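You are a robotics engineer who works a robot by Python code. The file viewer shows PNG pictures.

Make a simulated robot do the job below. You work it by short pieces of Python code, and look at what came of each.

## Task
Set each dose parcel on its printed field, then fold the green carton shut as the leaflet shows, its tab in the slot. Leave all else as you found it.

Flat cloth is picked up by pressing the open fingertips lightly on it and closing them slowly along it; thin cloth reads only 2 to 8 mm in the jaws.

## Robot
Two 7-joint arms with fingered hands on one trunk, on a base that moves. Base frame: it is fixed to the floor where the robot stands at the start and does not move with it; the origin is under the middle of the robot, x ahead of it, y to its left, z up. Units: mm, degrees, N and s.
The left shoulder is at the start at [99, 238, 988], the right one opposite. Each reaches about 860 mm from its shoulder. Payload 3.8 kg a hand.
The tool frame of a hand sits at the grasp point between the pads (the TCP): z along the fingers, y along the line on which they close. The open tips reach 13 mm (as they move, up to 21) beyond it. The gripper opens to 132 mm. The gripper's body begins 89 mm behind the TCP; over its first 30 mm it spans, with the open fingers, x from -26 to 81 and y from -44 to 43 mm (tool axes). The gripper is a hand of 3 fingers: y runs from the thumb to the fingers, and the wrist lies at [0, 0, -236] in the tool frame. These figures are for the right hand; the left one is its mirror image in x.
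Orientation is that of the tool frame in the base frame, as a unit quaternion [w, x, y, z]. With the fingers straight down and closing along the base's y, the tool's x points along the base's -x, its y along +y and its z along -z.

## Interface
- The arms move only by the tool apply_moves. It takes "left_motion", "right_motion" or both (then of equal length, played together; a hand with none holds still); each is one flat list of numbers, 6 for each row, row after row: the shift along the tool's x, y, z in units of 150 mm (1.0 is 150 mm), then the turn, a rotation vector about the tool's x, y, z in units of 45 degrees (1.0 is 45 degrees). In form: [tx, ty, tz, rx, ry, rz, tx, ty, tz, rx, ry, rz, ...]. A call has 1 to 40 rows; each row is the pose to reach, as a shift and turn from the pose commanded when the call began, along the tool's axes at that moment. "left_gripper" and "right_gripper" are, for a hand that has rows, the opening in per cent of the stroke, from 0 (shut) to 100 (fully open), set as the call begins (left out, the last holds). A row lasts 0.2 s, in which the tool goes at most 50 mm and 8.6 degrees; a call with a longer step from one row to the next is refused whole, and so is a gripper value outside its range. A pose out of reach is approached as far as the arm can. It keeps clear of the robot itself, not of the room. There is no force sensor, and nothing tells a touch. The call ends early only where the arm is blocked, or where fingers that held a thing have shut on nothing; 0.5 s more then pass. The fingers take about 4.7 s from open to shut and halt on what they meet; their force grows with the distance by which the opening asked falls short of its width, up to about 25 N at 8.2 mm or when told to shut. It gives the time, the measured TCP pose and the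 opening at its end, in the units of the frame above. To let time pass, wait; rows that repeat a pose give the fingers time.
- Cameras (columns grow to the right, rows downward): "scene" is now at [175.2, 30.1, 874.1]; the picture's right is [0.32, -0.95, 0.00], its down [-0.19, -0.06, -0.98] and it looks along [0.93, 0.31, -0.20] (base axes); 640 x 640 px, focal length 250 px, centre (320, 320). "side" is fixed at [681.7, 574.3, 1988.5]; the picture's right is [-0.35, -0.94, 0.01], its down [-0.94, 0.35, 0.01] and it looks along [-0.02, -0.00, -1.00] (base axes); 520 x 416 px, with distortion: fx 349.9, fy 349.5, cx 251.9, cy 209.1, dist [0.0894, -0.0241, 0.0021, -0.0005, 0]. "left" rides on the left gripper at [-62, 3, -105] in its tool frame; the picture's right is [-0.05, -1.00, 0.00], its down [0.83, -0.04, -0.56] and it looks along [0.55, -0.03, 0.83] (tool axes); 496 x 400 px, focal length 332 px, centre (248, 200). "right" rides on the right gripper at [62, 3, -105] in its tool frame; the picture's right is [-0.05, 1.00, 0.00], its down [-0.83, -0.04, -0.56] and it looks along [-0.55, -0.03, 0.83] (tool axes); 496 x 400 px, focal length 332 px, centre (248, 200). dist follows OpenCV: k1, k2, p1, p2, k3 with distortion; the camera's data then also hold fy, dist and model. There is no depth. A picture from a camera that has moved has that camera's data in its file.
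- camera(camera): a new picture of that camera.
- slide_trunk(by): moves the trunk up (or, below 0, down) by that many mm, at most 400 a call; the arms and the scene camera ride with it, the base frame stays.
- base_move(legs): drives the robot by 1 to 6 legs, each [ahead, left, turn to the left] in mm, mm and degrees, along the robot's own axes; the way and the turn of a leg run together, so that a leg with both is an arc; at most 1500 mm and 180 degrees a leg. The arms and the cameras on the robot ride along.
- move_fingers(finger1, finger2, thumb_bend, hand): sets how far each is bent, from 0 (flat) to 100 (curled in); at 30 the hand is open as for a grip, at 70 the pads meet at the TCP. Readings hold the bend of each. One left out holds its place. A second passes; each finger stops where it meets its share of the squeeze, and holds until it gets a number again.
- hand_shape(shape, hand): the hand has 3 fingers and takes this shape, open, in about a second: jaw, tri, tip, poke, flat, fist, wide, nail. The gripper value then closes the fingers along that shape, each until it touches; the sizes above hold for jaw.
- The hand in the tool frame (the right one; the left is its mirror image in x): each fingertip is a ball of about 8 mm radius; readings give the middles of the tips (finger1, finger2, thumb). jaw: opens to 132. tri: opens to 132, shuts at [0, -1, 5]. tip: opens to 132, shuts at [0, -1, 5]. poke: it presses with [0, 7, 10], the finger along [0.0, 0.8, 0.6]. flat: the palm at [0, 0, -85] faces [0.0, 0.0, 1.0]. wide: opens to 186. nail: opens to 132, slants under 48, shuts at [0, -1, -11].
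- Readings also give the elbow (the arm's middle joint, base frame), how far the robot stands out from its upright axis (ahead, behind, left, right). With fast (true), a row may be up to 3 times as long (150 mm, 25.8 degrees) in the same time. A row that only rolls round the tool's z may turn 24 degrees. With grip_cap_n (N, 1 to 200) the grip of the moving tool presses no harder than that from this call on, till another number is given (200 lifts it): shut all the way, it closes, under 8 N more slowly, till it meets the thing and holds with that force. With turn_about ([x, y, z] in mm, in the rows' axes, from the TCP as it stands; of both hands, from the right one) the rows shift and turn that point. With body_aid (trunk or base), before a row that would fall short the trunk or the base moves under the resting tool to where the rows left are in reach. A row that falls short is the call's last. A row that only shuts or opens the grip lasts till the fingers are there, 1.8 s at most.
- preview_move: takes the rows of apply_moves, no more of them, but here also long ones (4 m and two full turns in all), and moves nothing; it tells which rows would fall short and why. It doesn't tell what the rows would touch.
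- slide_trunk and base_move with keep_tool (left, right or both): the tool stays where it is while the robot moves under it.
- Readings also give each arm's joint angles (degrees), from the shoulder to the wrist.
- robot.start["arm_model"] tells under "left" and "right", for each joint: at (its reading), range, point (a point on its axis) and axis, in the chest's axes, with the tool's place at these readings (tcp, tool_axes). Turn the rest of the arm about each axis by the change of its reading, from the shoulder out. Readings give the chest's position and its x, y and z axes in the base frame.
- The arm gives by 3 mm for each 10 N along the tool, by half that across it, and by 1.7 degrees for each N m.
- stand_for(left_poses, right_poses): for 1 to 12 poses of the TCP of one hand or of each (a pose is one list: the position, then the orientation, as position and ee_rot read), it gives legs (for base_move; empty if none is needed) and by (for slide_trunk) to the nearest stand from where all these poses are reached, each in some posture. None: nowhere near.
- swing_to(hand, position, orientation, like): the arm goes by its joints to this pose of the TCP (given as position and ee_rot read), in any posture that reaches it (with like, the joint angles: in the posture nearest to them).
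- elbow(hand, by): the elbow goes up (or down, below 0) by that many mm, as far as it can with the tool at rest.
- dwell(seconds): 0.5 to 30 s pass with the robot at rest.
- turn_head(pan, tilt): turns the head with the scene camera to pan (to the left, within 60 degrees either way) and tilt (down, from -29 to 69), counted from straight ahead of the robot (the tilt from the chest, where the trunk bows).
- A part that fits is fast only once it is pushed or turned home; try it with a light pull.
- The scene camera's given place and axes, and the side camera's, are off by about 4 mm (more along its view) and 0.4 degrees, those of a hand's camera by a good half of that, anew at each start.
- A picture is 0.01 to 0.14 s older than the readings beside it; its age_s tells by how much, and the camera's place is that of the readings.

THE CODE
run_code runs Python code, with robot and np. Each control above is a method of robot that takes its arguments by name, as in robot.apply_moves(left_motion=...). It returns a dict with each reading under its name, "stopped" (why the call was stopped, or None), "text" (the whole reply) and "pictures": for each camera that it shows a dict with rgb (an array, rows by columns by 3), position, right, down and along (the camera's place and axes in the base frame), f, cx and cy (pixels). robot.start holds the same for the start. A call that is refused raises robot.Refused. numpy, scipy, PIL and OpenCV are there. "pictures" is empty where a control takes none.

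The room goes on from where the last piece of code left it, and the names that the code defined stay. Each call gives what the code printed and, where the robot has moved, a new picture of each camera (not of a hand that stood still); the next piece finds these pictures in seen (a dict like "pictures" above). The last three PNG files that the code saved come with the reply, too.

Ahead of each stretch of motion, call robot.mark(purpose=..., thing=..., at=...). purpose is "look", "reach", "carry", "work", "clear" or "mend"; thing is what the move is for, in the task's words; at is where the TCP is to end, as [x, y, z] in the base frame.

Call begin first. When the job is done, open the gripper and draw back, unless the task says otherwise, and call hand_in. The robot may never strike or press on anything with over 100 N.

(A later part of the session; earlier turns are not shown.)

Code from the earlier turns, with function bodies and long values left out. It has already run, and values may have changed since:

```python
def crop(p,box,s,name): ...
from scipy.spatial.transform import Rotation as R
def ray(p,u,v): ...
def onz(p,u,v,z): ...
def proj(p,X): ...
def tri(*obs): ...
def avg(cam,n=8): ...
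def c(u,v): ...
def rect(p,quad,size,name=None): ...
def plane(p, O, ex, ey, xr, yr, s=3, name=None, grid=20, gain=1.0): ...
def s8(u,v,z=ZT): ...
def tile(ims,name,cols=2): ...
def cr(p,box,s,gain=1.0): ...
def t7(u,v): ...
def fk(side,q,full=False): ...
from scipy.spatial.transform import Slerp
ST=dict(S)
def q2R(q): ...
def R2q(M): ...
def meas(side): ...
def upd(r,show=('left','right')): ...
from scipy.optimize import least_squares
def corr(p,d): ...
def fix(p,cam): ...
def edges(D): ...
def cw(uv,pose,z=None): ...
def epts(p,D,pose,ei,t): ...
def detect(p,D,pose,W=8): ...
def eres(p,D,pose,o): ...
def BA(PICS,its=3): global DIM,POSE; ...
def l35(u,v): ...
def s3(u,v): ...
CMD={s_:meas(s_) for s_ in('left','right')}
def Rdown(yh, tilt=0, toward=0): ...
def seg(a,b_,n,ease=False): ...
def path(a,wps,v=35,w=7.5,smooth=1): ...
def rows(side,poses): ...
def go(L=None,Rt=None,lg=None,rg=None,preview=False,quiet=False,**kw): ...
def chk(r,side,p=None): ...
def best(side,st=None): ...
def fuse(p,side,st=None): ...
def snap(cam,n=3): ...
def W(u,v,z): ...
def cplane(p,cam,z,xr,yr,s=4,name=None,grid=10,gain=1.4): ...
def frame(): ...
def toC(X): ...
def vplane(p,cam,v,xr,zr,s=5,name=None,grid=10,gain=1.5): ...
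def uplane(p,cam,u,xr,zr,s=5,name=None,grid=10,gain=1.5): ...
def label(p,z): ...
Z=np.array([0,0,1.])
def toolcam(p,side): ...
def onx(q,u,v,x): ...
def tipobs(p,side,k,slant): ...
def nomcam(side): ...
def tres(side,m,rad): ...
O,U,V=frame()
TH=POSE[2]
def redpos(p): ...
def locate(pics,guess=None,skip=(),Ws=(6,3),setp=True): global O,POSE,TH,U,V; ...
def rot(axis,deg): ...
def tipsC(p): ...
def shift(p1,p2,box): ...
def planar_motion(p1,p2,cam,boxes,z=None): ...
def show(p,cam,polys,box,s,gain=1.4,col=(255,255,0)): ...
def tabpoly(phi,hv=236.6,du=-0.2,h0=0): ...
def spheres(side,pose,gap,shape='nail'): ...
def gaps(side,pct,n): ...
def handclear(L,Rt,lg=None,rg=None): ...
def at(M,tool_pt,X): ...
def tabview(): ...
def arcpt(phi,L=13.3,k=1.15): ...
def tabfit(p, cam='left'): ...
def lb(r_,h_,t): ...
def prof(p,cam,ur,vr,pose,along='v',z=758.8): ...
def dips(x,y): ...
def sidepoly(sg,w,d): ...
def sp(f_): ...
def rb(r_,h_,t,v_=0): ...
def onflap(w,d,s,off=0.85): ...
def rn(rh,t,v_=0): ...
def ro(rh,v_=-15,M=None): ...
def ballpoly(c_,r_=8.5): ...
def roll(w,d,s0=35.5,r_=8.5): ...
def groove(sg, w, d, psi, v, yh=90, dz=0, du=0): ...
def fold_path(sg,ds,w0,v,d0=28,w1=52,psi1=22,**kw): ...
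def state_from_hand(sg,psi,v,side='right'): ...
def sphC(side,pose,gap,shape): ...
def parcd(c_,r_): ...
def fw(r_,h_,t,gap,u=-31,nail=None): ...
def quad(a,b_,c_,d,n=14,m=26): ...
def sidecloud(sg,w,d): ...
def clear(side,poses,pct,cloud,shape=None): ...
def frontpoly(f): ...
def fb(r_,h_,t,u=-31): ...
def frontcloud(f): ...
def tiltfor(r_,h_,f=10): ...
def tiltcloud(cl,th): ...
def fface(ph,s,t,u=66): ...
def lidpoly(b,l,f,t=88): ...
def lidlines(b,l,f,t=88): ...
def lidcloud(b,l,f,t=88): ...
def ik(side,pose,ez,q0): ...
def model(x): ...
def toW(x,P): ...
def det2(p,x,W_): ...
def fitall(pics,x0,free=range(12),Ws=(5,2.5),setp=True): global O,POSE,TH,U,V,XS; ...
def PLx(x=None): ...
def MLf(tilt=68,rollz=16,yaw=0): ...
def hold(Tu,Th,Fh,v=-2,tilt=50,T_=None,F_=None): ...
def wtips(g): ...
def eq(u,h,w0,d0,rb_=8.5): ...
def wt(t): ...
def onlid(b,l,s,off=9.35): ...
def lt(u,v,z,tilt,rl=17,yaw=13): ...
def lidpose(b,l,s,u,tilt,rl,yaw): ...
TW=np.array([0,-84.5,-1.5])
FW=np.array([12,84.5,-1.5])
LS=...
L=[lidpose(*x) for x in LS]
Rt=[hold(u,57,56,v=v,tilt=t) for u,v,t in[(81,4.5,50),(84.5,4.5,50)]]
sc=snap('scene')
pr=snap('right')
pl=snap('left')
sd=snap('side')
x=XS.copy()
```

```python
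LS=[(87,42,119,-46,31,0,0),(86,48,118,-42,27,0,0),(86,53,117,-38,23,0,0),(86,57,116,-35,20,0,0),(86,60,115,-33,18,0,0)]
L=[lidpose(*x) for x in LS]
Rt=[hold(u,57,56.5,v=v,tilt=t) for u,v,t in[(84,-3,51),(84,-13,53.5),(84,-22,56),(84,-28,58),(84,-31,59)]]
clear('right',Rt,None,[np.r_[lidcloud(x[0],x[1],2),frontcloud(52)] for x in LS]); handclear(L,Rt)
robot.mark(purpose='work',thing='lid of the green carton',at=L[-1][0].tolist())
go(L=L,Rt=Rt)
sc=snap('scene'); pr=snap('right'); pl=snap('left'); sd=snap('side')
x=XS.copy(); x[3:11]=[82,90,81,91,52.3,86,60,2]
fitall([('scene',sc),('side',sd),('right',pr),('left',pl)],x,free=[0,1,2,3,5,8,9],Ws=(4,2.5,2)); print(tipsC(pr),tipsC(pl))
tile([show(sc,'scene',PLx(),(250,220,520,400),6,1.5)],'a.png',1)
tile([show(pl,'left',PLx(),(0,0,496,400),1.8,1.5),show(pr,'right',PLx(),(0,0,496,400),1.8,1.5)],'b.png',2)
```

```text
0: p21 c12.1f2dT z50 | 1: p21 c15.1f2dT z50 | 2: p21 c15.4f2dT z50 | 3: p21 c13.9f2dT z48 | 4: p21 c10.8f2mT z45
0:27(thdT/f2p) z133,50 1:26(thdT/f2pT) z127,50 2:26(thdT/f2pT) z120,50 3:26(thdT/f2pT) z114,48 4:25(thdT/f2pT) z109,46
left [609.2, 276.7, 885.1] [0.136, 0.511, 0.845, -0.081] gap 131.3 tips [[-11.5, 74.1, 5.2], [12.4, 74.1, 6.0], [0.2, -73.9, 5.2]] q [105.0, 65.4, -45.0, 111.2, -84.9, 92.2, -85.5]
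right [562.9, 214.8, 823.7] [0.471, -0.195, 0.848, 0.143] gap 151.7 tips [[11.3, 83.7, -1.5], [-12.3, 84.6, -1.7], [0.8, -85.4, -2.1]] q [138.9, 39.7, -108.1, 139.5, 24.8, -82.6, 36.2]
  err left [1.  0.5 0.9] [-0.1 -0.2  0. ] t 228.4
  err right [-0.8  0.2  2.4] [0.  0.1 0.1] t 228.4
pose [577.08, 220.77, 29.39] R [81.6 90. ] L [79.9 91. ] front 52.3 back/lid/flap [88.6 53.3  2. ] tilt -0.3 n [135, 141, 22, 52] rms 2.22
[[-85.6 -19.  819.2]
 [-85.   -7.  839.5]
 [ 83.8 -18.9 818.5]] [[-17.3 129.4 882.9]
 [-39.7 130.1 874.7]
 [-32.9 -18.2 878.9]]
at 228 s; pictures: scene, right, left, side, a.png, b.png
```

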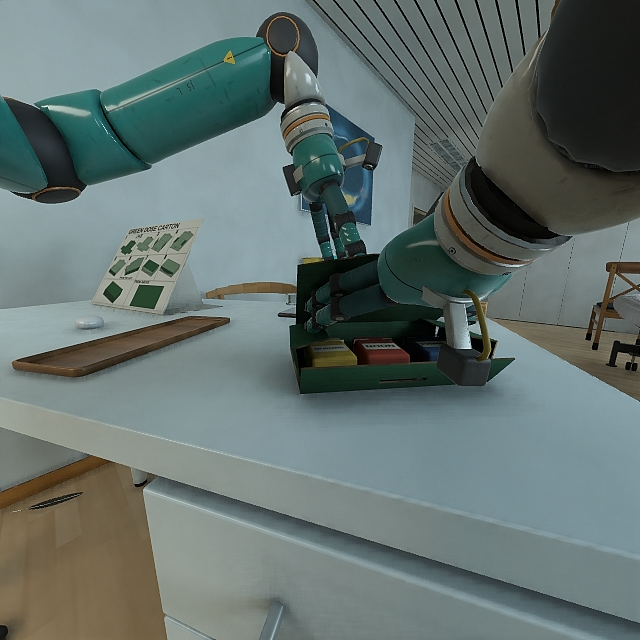

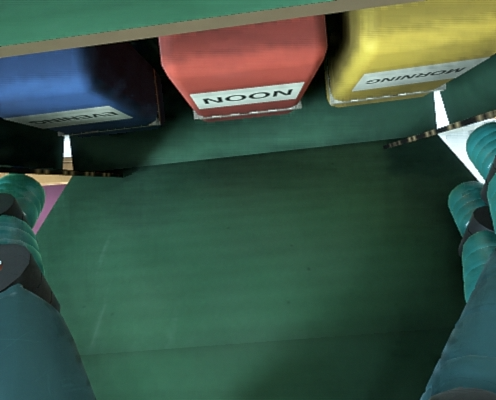

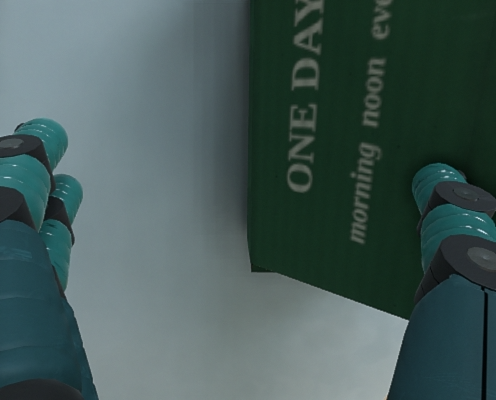

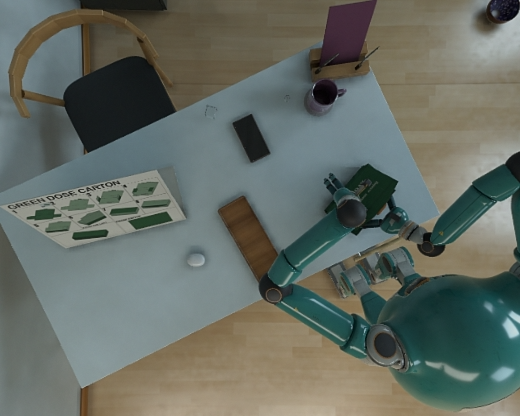

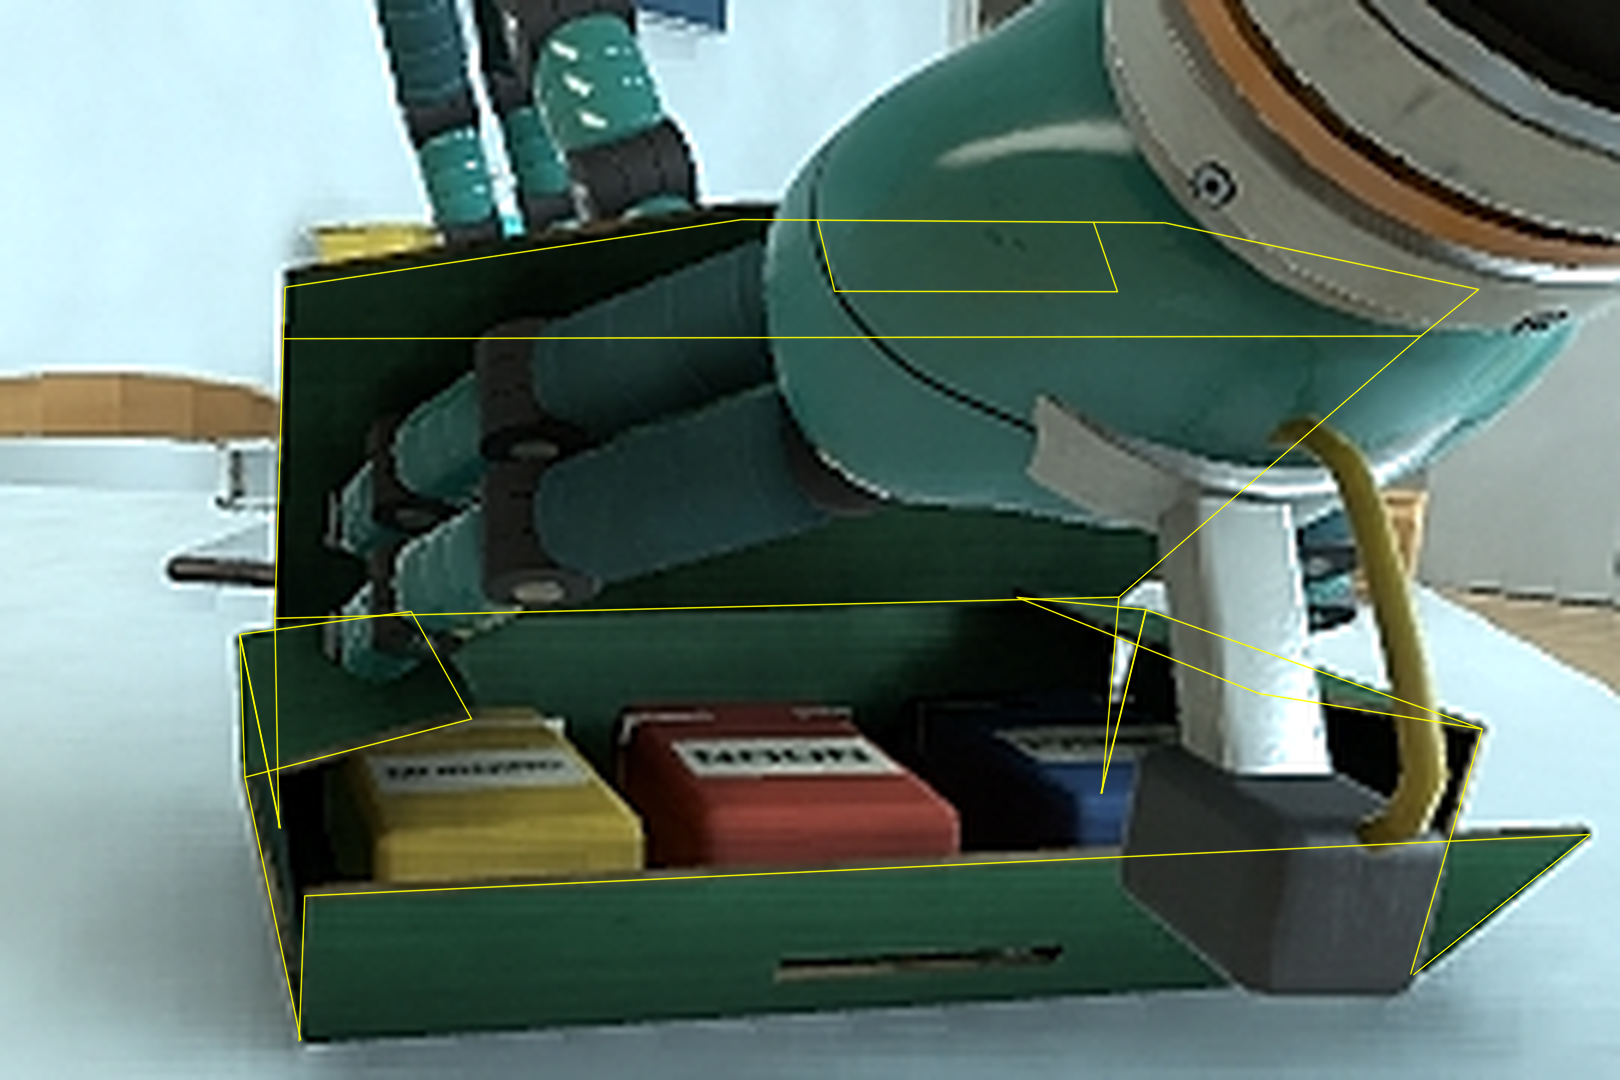

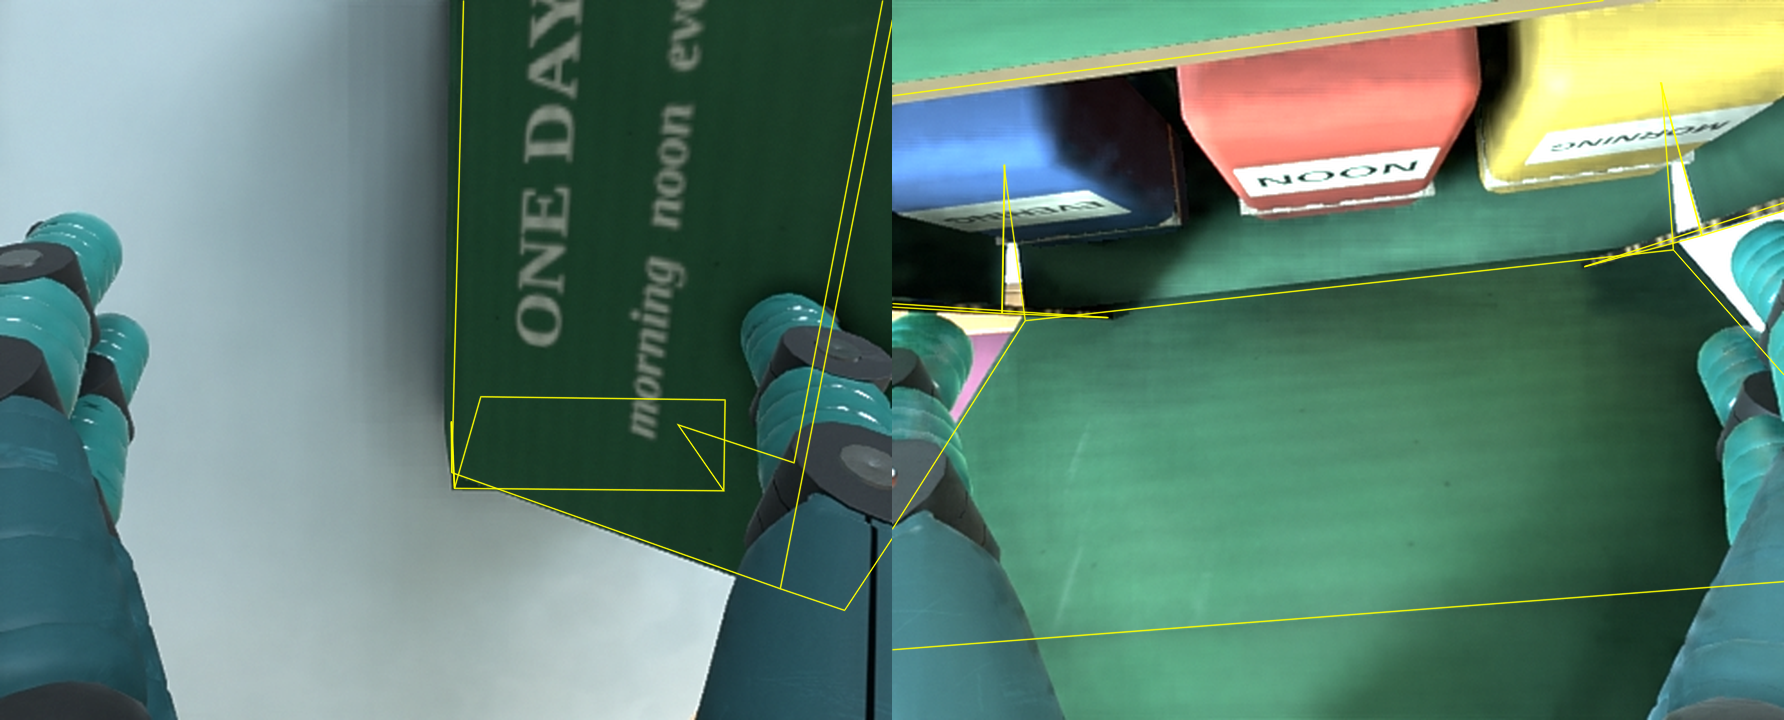

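```python
from scipy.spatial import cKDTree
Rc=np.array(ST['chest axes']).T; pc=np.array(ST['chest position'])
pts=[Rc@p+pc for p in fk('right',ST['right_joint angles'],True)[2]]; SHR=pts[1]
wr=CMD['right'][0]+CMD['right'][1]@[0,0,-236]
print(toC(SHR),toC(wr),np.linalg.norm(wr-SHR))
XS[8:10]=[87.5,53.7]
def MRf(tilt=66,rollz=0,yaw=0): return rot(Z,yaw)@Rdown(TH,tilt,TH+90)@rot([0,0,1],-rollz)
M2=MRf(66,4)
for F_ in([12,84.5,-1.5],[-12,84.5,-1.5]): print(toC(W(0,0,0)+M2@(np.array(F_)-TW)))
goal=at(M2,TW,W(128,-90,785))
cl=np.r_[lidcloud(87.5,53.7,2),frontcloud(52),sidecloud(1,76,89),sidecloud(-1,73,90)]
cL,rL,_=sphC('left',CMD['left'],131,'nail')
tree=cKDTree(cl); S0,_=spheres('right',(np.zeros(3),np.eye(3)),152,'wide'); S0=np.r_[S0,[[-45,0,-125,14],[0,0,-125,44]]]
N=18; p0=np.array(toC(CMD['right'][0]),float); p1=np.array(toC(goal[0]),float); B=np.array([U,V,Z]).T
sl=Slerp([0,1],R.from_matrix([B.T@CMD['right'][1],B.T@goal[1]])); ts=np.arange(N+1)/N; Rb=sl(ts); shC=np.array(toC(SHR),float)
def unpack(y):
    y=y.reshape(N-1,6); P=np.r_[[p0],y[:,:3],[p1]]; Q=R.from_rotvec(np.r_[[np.zeros(3)],y[:,3:]/150,[np.zeros(3)]])*Rb; return P,Q
need=np.minimum(np.array([-6,0,3,5]+[8]*N),8)[:N+1]
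def cost(y):
    P,Q=unpack(y); Ms=Q.as_matrix(); C=np.einsum('nij,kj->nki',Ms,S0[:,:3])+P[:,None]-[0,0,759.4]
    d=tree.query(C.reshape(-1,3))[0].reshape(N+1,-1)-S0[:,3]-0.85
    w=np.linalg.norm(P+Ms@[0,0,-236]-shC,axis=1); dq=(Q[1:]*Q[:-1].inv()).as_rotvec()*150; dp=np.diff(P,axis=0)
    return np.r_[0.25*dp.ravel(),0.35*dq.ravel(),0.8*np.diff(dp,axis=0).ravel(),0.8*np.diff(dq,axis=0).ravel(),4*np.sqrt((np.maximum(need[:,None]-d,0)**2).sum(1)),3*np.maximum(WMIN-w,0),3*np.maximum(12-(C[...,2]-S0[:,3]).min(1),0)]
WMIN=np.linalg.norm(wr-SHR)-6
y0=np.zeros((N-1,6)); t=ts[1:-1]
y0[:,0]=np.interp(t,[0,.15,.5,.8,1],[p0[0],10,170,200,p1[0]]); y0[:,1]=np.interp(t,[0,.15,.5,.8,1],[p0[1],-45,-50,-20,p1[1]]); y0[:,2]=np.interp(t,[0,.1,.5,1],[p0[2],832,832,p1[2]])
s=least_squares(cost,y0.ravel(),max_nfev=40,diff_step=None,x_scale=10.); P,Q=unpack(s.x)
Rt=[(W(*P[i]),B@Q[i].as_matrix()) for i in range(1,N+1)]
print(s.cost,np.c_[P,np.r_[0,np.degrees((Q[1:]*Q[:-1].inv()).magnitude())],np.linalg.norm(P+Q.as_matrix()@[0,0,-236]-shC,axis=1)].round(1))
clear('right',Rt,None,cl); handclear(None,Rt); go(Rt=Rt+[at(M2,TW,W(93,-86,778))],preview=True)
```

```text
[  94.9 -461.3 1009.6] [  -0.2 -217.1  942.7] 270.56778555336854
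[ -9.7 167.8  21.7]
[  0.1 169.4  -0.2]
701.2199447224651 [[ -1.2 -14.7 821.3   0.  270.6]
 [-14.7 -28.5 833.7   7.  264.3]
 [-26.1 -35.4 852.8   8.5 267.8]
 [-33.1 -42.4 864.7   7.8 274. ]
 [-33.3 -48.3 869.7   7.4 280.7]
 [-28.8 -53.1 870.    7.2 287.9]
 [-21.  -56.7 867.    7.1 296.3]
 [-11.2 -58.9 861.9   7.1 306.5]
 [  0.  -59.7 855.6   7.2 319. ]
 [ 12.1 -58.8 848.7   7.2 334.2]
 [ 24.5 -56.4 841.7   7.3 352. ]
 [ 37.1 -52.3 834.9   7.4 372.2]
 [ 49.8 -46.8 828.5   7.5 394.4]
 [ 62.5 -40.1 822.4   7.6 417.9]
 [ 75.1 -32.6 816.5   7.8 442.1]
 [ 87.5 -24.9 810.6   7.9 466.3]
 [ 99.8 -17.6 804.3   8.  489.6]
 [112.1 -11.4 797.3   8.2 511.4]
 [124.2  -5.7 789.8   8.3 531.9]]
0: p27 c-0.7f2mT z56 | 1: p39 c2.6f2mT z67 | 2: p48 c4.6f1d z72 | 3: p53 c10.0f1dT z72 | 4: p56 c11.9f1dT z68 | 5: p58 c12.8f1dT z62 | 6: p60 c11.5f1dT z54 | 7: p62 c11.7f1dT z47 | 8: p65 c12.1f1dT z39 | 9: p66 c12.9f1dT z33 | 10: p67 c14.3f1dT z27 | 11: p65 c14.0palm z23 | 12: p58 c13.2palm z20 | 13: p48 c12.6thmT z18 | 14: p39 c11.6f2dT z17 | 15: p34 c7.8f2dT z17 | 16: p37 c13.0f2d z17 | 17: p46 c19.2f1d z18
0:35(thdT/f2pT) z109,56 1:37(thmT/f2m) z109,67 2:40(thm/f2m) z109,72 3:36(thpT/f2m) z109,72 4:28(thpT/f2mT) z109,68 5:17(thpT/f2mT) z109,62 6:3(thm/f2d) z109,55 7:-13(thm/f2d) z109,47 8:-6(thmT/f1d) z109,40 9:-9(thd/f1dT) z109,33 10:11(thdT/f1dT) z109,28 11:34(thdT/f1dT) z109,23 12:58(thdT/f1dT) z109,20 13:82(thdT/f1dT) z109,19 14:104(f1dT/f1dT) z109,18 15:114(f1dT/f1dT) z109,18 16:130(f1dT/f1dT) z109,18 17:149(f1dT/f1dT) z109,18
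19 rows: every row is in reach
right fingertips at the last pose, as now bent (base frame): [[688.0, 189.0, 801.0], [695.0, 181.0, 779.0], [548.0, 97.0, 779.0]]
at 228 s; pictures: scene, side
```

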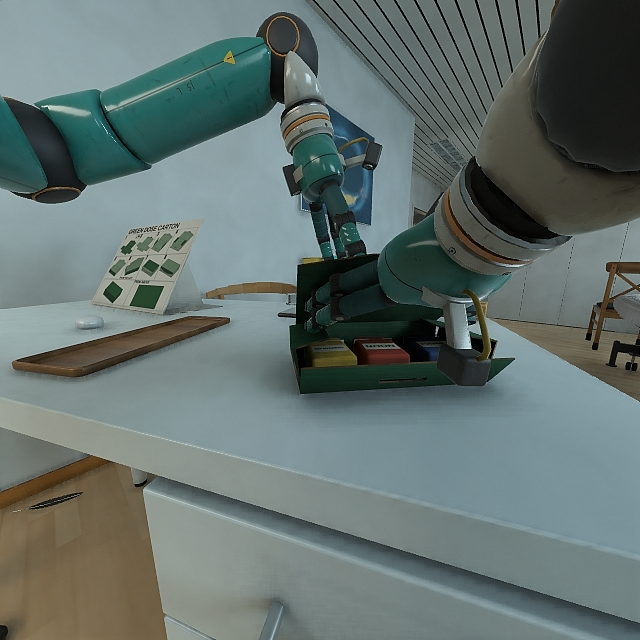

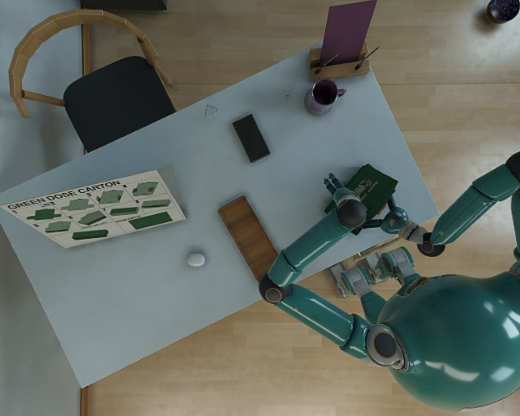

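```python
N=20; ts=np.arange(N+1)/N; Rb=sl(ts); need=np.array([-6,-3,0,2,4,5,6,7]+[9]*(2*N))[:2*N+1]
keep=np.arange(len(cL))[::2]
def cost(y):
    P,Q=unpack(y); Ms=Q.as_matrix(); C0=np.einsum('nij,kj->nki',Ms,S0[:,:3])+P[:,None]-[0,0,759.4]
    C=np.zeros((2*N+1,)+C0.shape[1:]); C[::2]=C0; C[1::2]=(C0[1:]+C0[:-1])/2
    d=tree.query(C.reshape(-1,3),distance_upper_bound=60)[0].reshape(2*N+1,-1)-S0[:,3]-0.85
    over=np.minimum(np.maximum(C0[:,[14,29],2]-98,0),np.maximum(125-C0[:,[14,29],0],0)).sum(1)
    e=(np.linalg.norm(C0[:,:,None]-cL[keep],axis=3)-S0[:,3][:,None]-rL[keep]).min((1,2))
    w=np.linalg.norm(P+Ms@[0,0,-236]-shC,axis=1); dq=(Q[1:]*Q[:-1].inv()).as_rotvec()*150; dp=np.diff(P,axis=0)
    return np.r_[0.15*dp.ravel(),0.35*dq.ravel(),0.6*np.diff(dp,axis=0).ravel(),0.8*np.diff(dq,axis=0).ravel(),4*np.sqrt((np.maximum(need[:,None]-d,0)**2).sum(1)),3*np.maximum(WMIN-w,0),3*np.maximum(15-(C[...,2]-S0[:,3]).min(1),0),2*over,2*np.maximum(20-e,0)]
y0=np.zeros((N-1,6)); t=ts[1:-1]; M0=CMD['right'][1]
kp=[0,.15,.4,.7,1]; kq=Slerp(kp,R.from_matrix([B.T@m for m in(M0,rot(Z,15)@M0,rot(Z,45)@M0,MRf(64,-45,-25),M2)]))
y0[:,0]=np.interp(t,kp,[p0[0],40,170,200,p1[0]]); y0[:,1]=np.interp(t,kp,[p0[1],-22,-45,-30,p1[1]]); y0[:,2]=np.interp(t,kp,[p0[2],832,835,860,p1[2]])
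y0[:,3:]=(kq(t)*Rb[1:-1].inv()).as_rotvec()*150*0.3
s=least_squares(cost,y0.ravel(),max_nfev=45,x_scale=10.); P,Q=unpack(s.x)
Rt=[(W(*P[i]),B@Q[i].as_matrix()) for i in range(1,N+1)]
print(s.cost,np.c_[P,np.r_[0,np.degrees((Q[1:]*Q[:-1].inv()).magnitude())],np.linalg.norm(P+Q.as_matrix()@[0,0,-236]-shC,axis=1),P+Q.as_matrix()@TW,P+Q.as_matrix()@FW].round(0).astype(int))
clear('right',Rt,None,cl); handclear(None,Rt); go(Rt=Rt+[at(M2,TW,W(93,-86,778))],preview=True)
```

```text
912.9244771022109 [[ -1 -15 821   0 271  83 -18 817 -86 -20 817]
 [ 69 -13 819   7 264 153 -11 811 -15 -25 819]
 [135 -16 819   6 284 218  -9 807  51 -33 824]
 [190 -19 821   6 320 272  -9 804 108 -39 830]
 [233 -18 823   5 360 314  -7 803 151 -40 837]
 [262 -17 826   5 394 343  -6 802 182 -39 845]
 [280 -15 829   5 420 359  -7 802 200 -35 852]
 [285 -14 831   5 439 364  -9 801 206 -31 858]
 [282 -12 832   5 450 360 -13 799 203 -24 863]
 [270 -11 831   6 457 347 -18 797 192 -17 865]
 [254 -10 829   6 462 329 -24 793 177  -8 866]
 [236  -9 826   7 467 308 -32 789 160   1 865]
 [217  -9 823   8 473 286 -41 786 144  11 863]
 [199 -10 820   8 481 263 -50 783 130  20 861]
 [182 -10 817   9 491 241 -60 782 119  30 858]
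 [169 -10 815   9 501 220 -69 782 113  40 856]
 [157 -10 812  10 510 199 -76 782 110  49 852]
 [147  -9 808  10 519 180 -83 782 110  58 845]
 [139  -8 803  10 525 162 -87 782 112  66 835]
 [131  -7 797  11 530 145 -90 783 115  73 822]
 [124  -6 790  11 532 128 -90 785 118  78 807]]
0: p23 c0.5f2p z44 | 1: p28 c4.3f2pT z40 | 2: p39 c9.6f2dT z37 | 3: p72 c41.9f1dT z36 | 4: p101 c71.3f1dT z36 | 5: p120 c90.5f1dT z35 | 6: p128 c96.8f1dT z34 | 7: p128 c92.8f1dT z33 | 8: p121 c82.1f1dT z30 | 9: p110 c67.3f1dT z26 | 10: p97 c51.4f1dT z23 | 11: p86 c37.0f1dT z19 | 12: p76 c26.5f1dT z16 | 13: p68 c21.8f1dT z15 | 14: p64 c22.4f1dT z15 | 15: p60 c24.0f1dT z15 | 16: p56 c24.1f1dT z15 | 17: p52 c20.8f2dT z15 | 18: p48 c18.9f1dT z16 | 19: p46 c19.2f1d z18
0:24(thdT/f2mT) z109,45 1:79(thdT/f2dT) z109,41 2:131(thdT/f2dT) z109,38 3:173(thdT/f2dT) z109,36 4:202(thdT/f2dT) z109,36 5:220(thdT/f1dT) z109,36 6:225(thdT/f1dT) z109,35 7:222(thdT/f1dT) z109,33 8:211(thdT/f1dT) z109,30 9:196(thdT/f1dT) z109,27 10:180(thdT/f1dT) z109,23 11:166(thdT/f1dT) z109,20 12:154(thdT/f1dT) z109,17 13:147(thdT/f1dT) z109,15 14:145(thdT/f1dT) z109,15 15:138(f1dT/f1dT) z109,15 16:135(f1dT/f1dT) z109,15 17:136(f1dT/f1dT) z109,16 18:141(f1dT/f1dT) z109,16 19:149(f1dT/f1dT) z109,18
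21 rows: every row is in reach
right fingertips at the last pose, as now bent (base frame): [[688.0, 189.0, 801.0], [695.0, 181.0, 779.0], [548.0, 97.0, 779.0]]
at 228 s; pictures: scene, side
```

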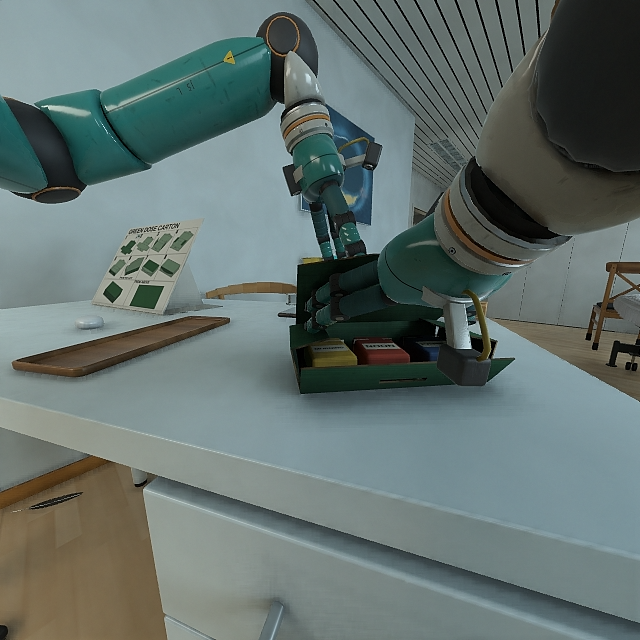

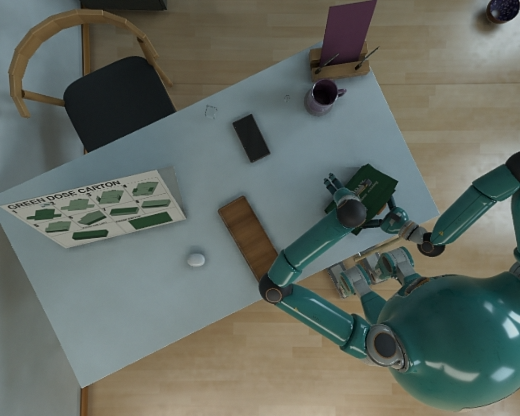

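```python
Pold,Qold=P.copy(),Q; N=23; ts=np.arange(N+1)/N; Rb=sl(ts); need=np.array([-6,-3,0.5,2,3,4,5,6]+[8]*(2*N))[:2*N+1]
tt=np.interp(ts,[0,0.05,0.4,1],[0,0.003,0.2,1]); Pn=np.array([np.interp(tt,np.linspace(0,1,21),Pold[:,k]) for k in range(3)]).T; Pn[:,0]=np.minimum(Pn[:,0],205); Pn[1:8,2]+=8
Qn=Slerp(np.linspace(0,1,21),Qold)(tt)
y0=np.c_[Pn,(Qn*Rb.inv()).as_rotvec()*150][1:-1]
def cost2(y):
    P,Q=unpack(y); return np.r_[cost(y),3*np.maximum(np.linalg.norm(np.diff(P,axis=0),axis=1)-np.r_[13,20,[30]*(N-2)],0),15*np.maximum(np.degrees((Q[1:]*Q[:-1].inv()).magnitude())-7.9,0)]
s=least_squares(cost2,y0.ravel(),max_nfev=40,x_scale=10.); P,Q=unpack(s.x)
Rt=[(W(*P[i]),B@Q[i].as_matrix()) for i in range(1,N+1)]
print(s.cost,np.c_[P,np.r_[0,np.degrees((Q[1:]*Q[:-1].inv()).magnitude())],np.linalg.norm(P+Q.as_matrix()@[0,0,-236]-shC,axis=1),P+Q.as_matrix()@TW,P+Q.as_matrix()@FW].round(0).astype(int))
clear('right',Rt,None,cl); handclear(None,Rt); go(Rt=Rt+[at(M2,TW,W(93,-86,778))],preview=True)
```

```text
593.8025454994026 [[ -1 -15 821   0 271  83 -18 817 -86 -20 817]
 [  9 -21 827   4 264  93 -24 823 -76 -27 823]
 [ 26 -27 818   5 264 111 -29 816 -59 -35 813]
 [ 53 -31 811   5 264 137 -31 807 -32 -40 808]
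 [ 82 -35 807   5 268 166 -35 799  -3 -46 808]
 [111 -39 806   5 279 194 -40 793  26 -49 813]
 [137 -43 807   5 294 219 -46 789  53 -52 820]
 [158 -46 809   5 313 240 -51 786  76 -52 828]
 [175 -47 811   6 333 254 -57 784  93 -49 836]
 [186 -47 814   6 354 264 -61 782 106 -44 844]
 [194 -45 817   6 375 268 -65 782 116 -37 851]
 [197 -42 819   6 395 269 -68 782 123 -28 858]
 [199 -38 821   7 416 266 -71 782 127 -17 863]
 [197 -34 823   7 435 260 -73 782 130  -6 867]
 [194 -30 823   7 454 252 -76 782 132   5 869]
 [190 -26 823   7 470 242 -79 782 133  17 870]
 [184 -23 821   7 485 230 -82 782 134  28 867]
 [178 -19 818   7 497 217 -84 782 133  38 863]
 [170 -16 815   7 507 204 -87 782 132  47 857]
 [162 -14 811   7 516 189 -89 782 130  55 850]
 [153 -12 806   7 522 174 -90 782 128  62 840]
 [144  -9 801   7 527 159 -91 783 125  69 830]
 [134  -8 795   7 530 143 -91 784 122  74 819]
 [124  -6 790   7 532 128 -90 785 118  78 807]]
0: p26 c-0.6f1dT z55 | 1: p17 c2.6thdT z46 | 2: p15 c5.5f2p z40 | 3: p14 c11.0f2pT z32 | 4: p22 c16.1f2pT z27 | 5: p29 c11.9f2pT z23 | 6: p36 c7.8f1dT z19 | 7: p43 c8.3f2mT z17 | 8: p52 c9.6f2dT z16 | 9: p61 c14.6f2dT z15 | 10: p70 c15.4f1dT z15 | 11: p77 c16.9f1dT z15 | 12: p82 c21.4f1dT z15 | 13: p84 c26.8f1dT z15 | 14: p85 c31.8f1dT z15 | 15: p83 c35.4f1dT z15 | 16: p79 c37.3f1dT z15 | 17: p75 c37.3f1dT z15 | 18: p69 c35.4f1dT z15 | 19: p63 c30.3f2dT z15 | 20: p57 c24.7f1dT z16 | 21: p51 c19.9f1dT z16 | 22: p46 c19.2f1d z18
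0:20(thdT/f2m) z109,56 1:21(thdT/f2m) z109,46 2:28(thdT/f2mT) z109,41 3:44(thdT/f2mT) z109,33 4:67(thdT/f2dT) z109,27 5:87(thdT/f2dT) z109,23 6:106(thdT/f2dT) z109,20 7:122(thdT/f2dT) z109,17 8:131(thdT/f1dT) z109,16 9:138(thdT/f1dT) z109,15 10:142(thdT/f1dT) z109,15 11:146(thdT/f1dT) z109,15 12:149(thdT/f1dT) z109,15 13:152(thdT/f1dT) z109,15 14:156(thdT/f1dT) z109,15 15:159(thdT/f1dT) z109,15 16:162(f1dT/f1dT) z109,15 17:157(f1dT/f1dT) z109,15 18:153(f1dT/f1dT) z109,15 19:150(f1dT/f1dT) z109,16 20:149(f1dT/f1dT) z109,16 21:148(f1dT/f1dT) z109,17 22:149(f1dT/f1dT) z109,18
24 rows: every row is in reach
right fingertips at the last pose, as now bent (base frame): [[688.0, 189.0, 801.0], [695.0, 181.0, 779.0], [548.0, 97.0, 779.0]]
at 228 s; pictures: scene, side
```

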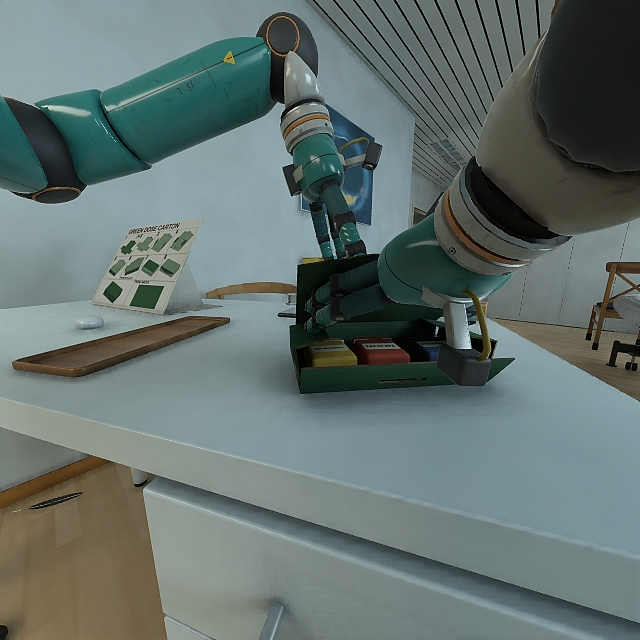

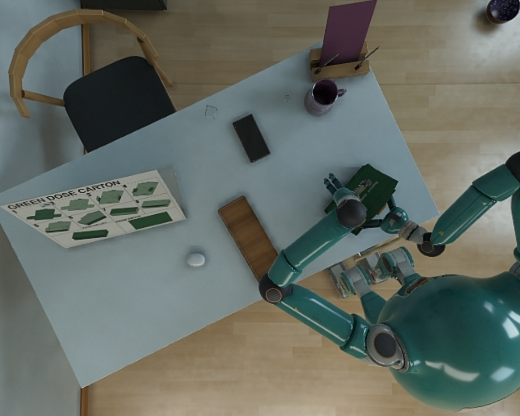

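```python
dz=[0.5,2.5,2.5,4,4,4,4,4,4,4,4,4,4,4,4,3,3,2,2,1,1,0,0]
Rt=[(p+d*Z,M) for (p,M),d in zip(Rt,dz)]
robot.mark(purpose='reach',thing='front wall of the green carton',at=at(M2,TW,W(93,-75,778))[0].tolist())
go(Rt=Rt); print(ST['right_elbow'])
sc=snap('scene'); pr=snap('right'); pl=snap('left'); sd=snap('side')
x=XS.copy(); x[3:11]=[76,89,73,90,52.3,87,54,2]
fitall([('scene',sc),('side',sd),('right',pr),('left',pl)],x,free=[0,1,2,3,5,7,8,9,10],Ws=(4,2.5,2)); print(tipsC(pr),tipsC(pl))
tile([show(sc,'scene',PLx(),(260,220,600,420),5.5,1.5)],'a.png',1)
tile([show(pl,'left',PLx(),(0,0,496,400),1.8,1.5),show(pr,'right',PLx(),(0,0,496,400),1.8,1.5)],'b.png',2)
```

```text
right [634.4, 110.8, 790.9] [-0.458, 0.398, 0.739, 0.291] gap 150.5 tips [[11.8, 84.7, -0.7], [-12.3, 84.6, -1.7], [0.8, -85.4, -2.1]] q [102.1, 59.7, -77.6, 74.0, 156.6, -73.7, -12.3]
  err right [1.3 1.1 1.1] [-0.2 -0.2 -0.1] t 233.5
[503.5, -246.5, 960.3]
pose [572.14, 219.65, 32.0] R [80.6 89. ] L [79.7 90. ] front 51.2 back/lid/flap [89.7 49.6 -0.2] tilt -0.3 n [168, 169, 71, 49] rms 1.97
[[122.4  79.2 807. ]
 [133.2  80.3 785.5]
 [125.2 -90.  786.6]] [[ -9.9 134.8 882.8]
 [-32.3 136.6 874.6]
 [-32.8 -13.7 879.8]]
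at 233 s; pictures: scene, right, side, a.png, b.png
```

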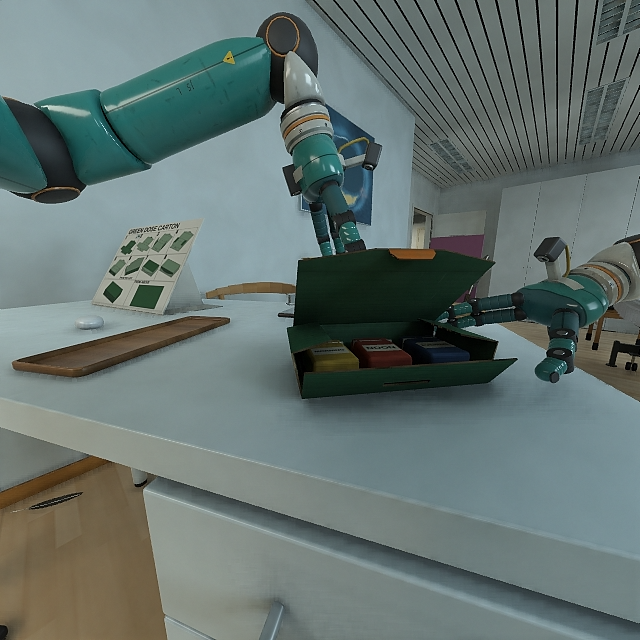

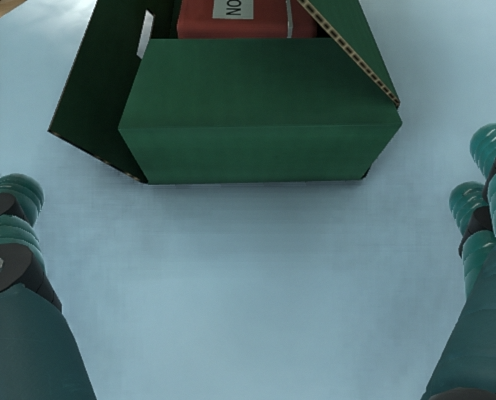

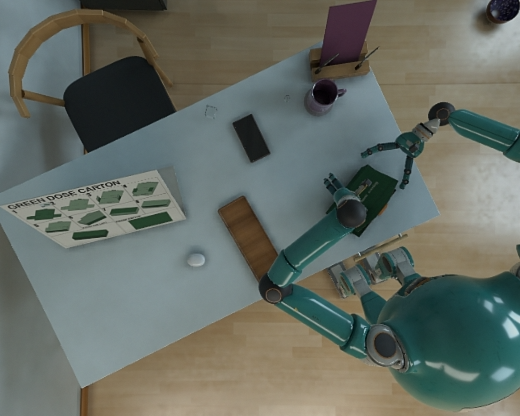

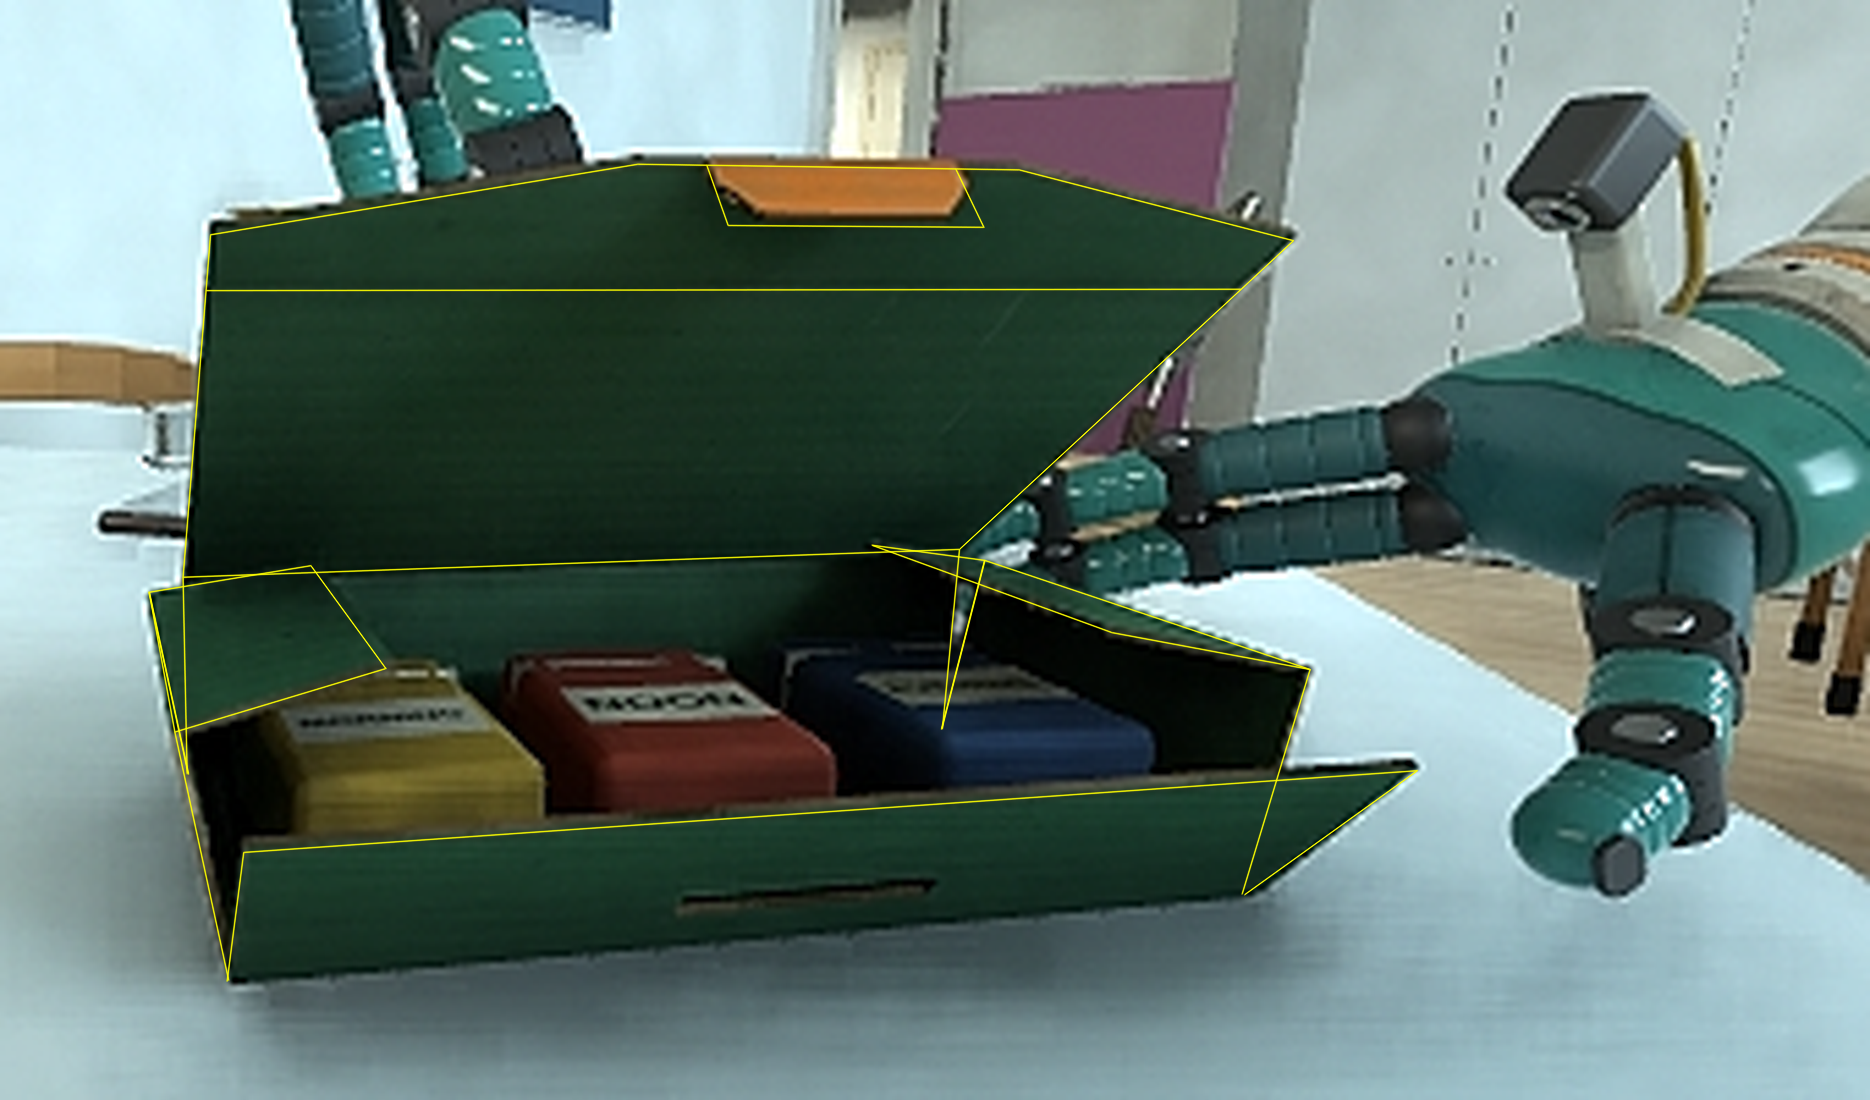

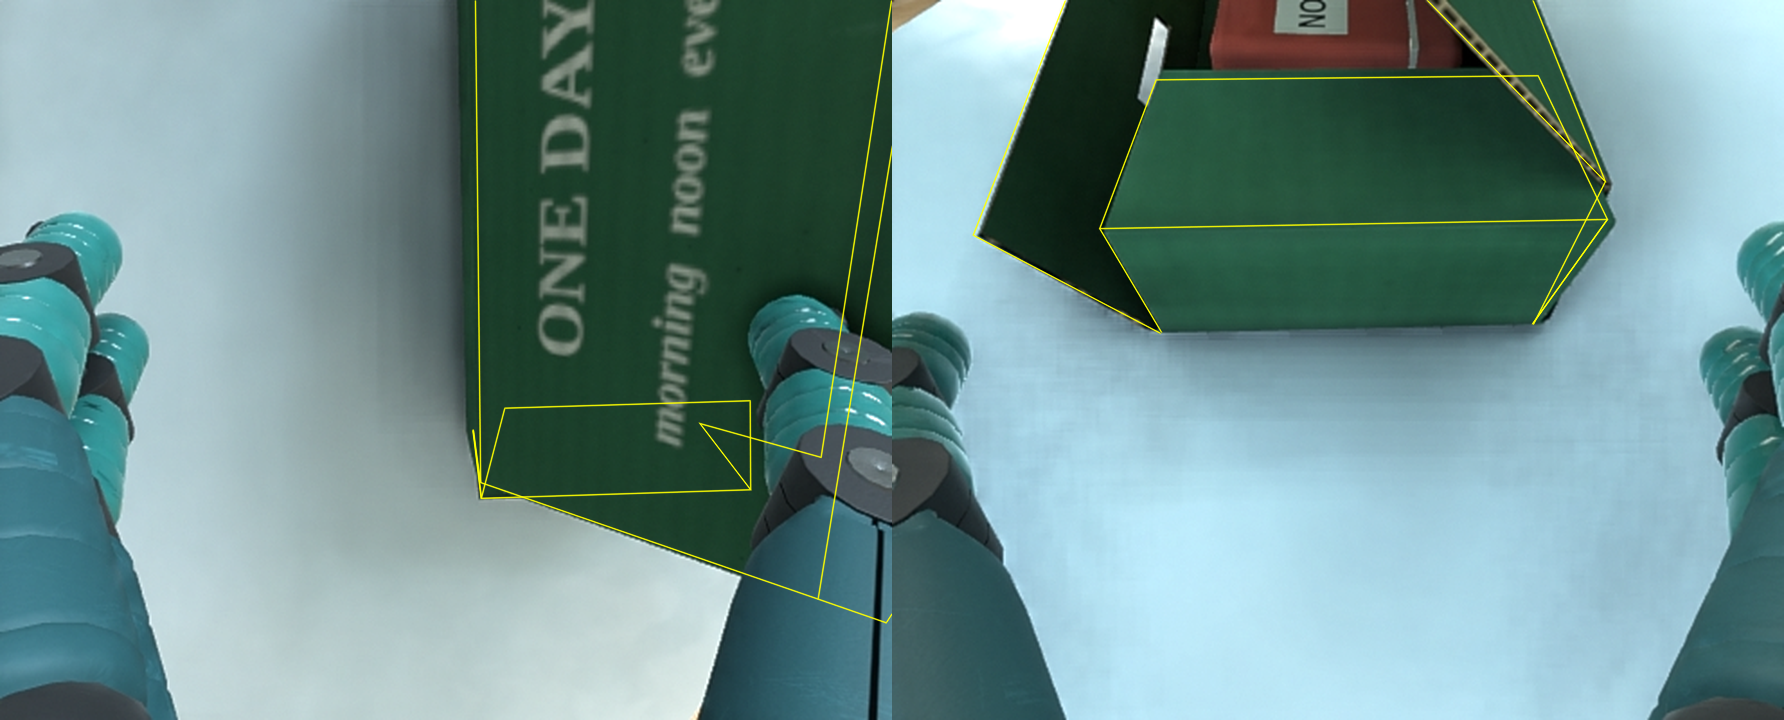

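```python
LS=[(89,56,112,-31,14,0,0),(89,63,116,-29,9,0,0),(89,70,119,-27,4,0,0),(89,77,121,-25,0,0,0)]
L=[lidpose(*x) for x in LS]
M2=MRf(67,3)
Rt=seg(CMD['right'],at(M2,TW,W(112,-97,781)),2)+seg(at(M2,TW,W(112,-97,781)),at(M2,TW,W(96,-103,780)),2)
clear('right',Rt,None,[np.r_[lidcloud(x[0],x[1],2),frontcloud(51),sidecloud(1,81,90)] for x in LS]); handclear(L,Rt)
robot.mark(purpose='work',thing='front wall and lid of the green carton',at=at(M2,[0,0,4],W(91,-0.5,781))[0].tolist())
go(L=L,Rt=Rt)
endR=at(M2,[0,-60,4],W(91,-60.3,777.5))
go(Rt=seg(CMD['right'],endR,7),rg=55,grip_cap_n=12)
sc=snap('scene'); pr=snap('right'); pl=snap('left'); sd=snap('side')
x=XS.copy(); x[3:11]=[82,92,81,92,86,88,78,2]
fitall([('scene',sc),('side',sd),('right',pr),('left',pl)],x,free=[0,1,2,3,5,7,8,9,10],Ws=(5,3,2)); print(tipsC(pr),tipsC(pl))
tile([show(sc,'scene',PLx(),(260,240,600,420),5.5,1.5)],'a.png',1)
tile([show(pl,'left',PLx(),(0,0,496,400),1.8,1.5),show(pr,'right',PLx(),(0,0,496,400),1.8,1.5)],'b.png',2)
```

```text
0: p39 c14.7f1d z14 | 1: p31 c8.9f1d z11 | 2: p25 c2.5f1mT z10 | 3: p20 c-4.0f1mT z10
0:144(f1dT/f1dT) z110,15 1:129(f1dT/f1dT) z102,11 2:113(f1dT/f1dT) z91,11 3:97(f1dT/f1dT) z79,10
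left [570.0, 245.9, 850.9] [0.0, 0.484, 0.875, 0.001] gap 131.9 tips [[-11.5, 74.1, 5.2], [12.4, 74.1, 6.0], [0.4, -75.8, 4.1]] q [115.8, 54.6, -60.2, 109.2, -83.3, 101.9, -69.8]
right [605.6, 131.3, 785.2] [-0.477, 0.385, 0.739, 0.281] gap 150.5 tips [[11.8, 84.7, -0.7], [-12.3, 84.6, -1.7], [0.8, -85.4, -2.1]] q [96.8, 57.9, -70.1, 78.9, 151.1, -72.5, -7.5]
  err left [ 2.  -0.6  0.1] [ 0.1 -0.1  0.1] t 234.7
  err right [0.  0.3 1.7] [ 0.2  0.1 -0. ] t 234.7
right [620.0, 141.6, 784.5] [-0.477, 0.385, 0.739, 0.28] gap 103.6 tips [[11.6, 52.2, 6.0], [-12.0, 53.5, 6.8], [0.3, -64.4, 6.0]] q [93.9, 52.8, -62.3, 72.9, 144.8, -77.1, -4.3]
  err right [-1.3  1.4  2.5] [0.1 0.2 0. ] t 236.6
pose [550.86, 208.06, 43.37] R [80.5 92. ] L [76.7 92. ] front 105.3 back/lid/flap [90.5 70.7  7.8] tilt -0.3 n [103, 78, 33, 40] rms 1.85
[[ 95.4  58.2 794.3]
 [104.1  59.  772.3]
 [ 79.2 -56.8 778.5]] [[ 11.3 110.2 845.7]
 [-12.1 114.9 844.9]
 [-29.1 -33.  846.7]]
at 237 s; pictures: scene, right, left, side, a.png, b.png
```

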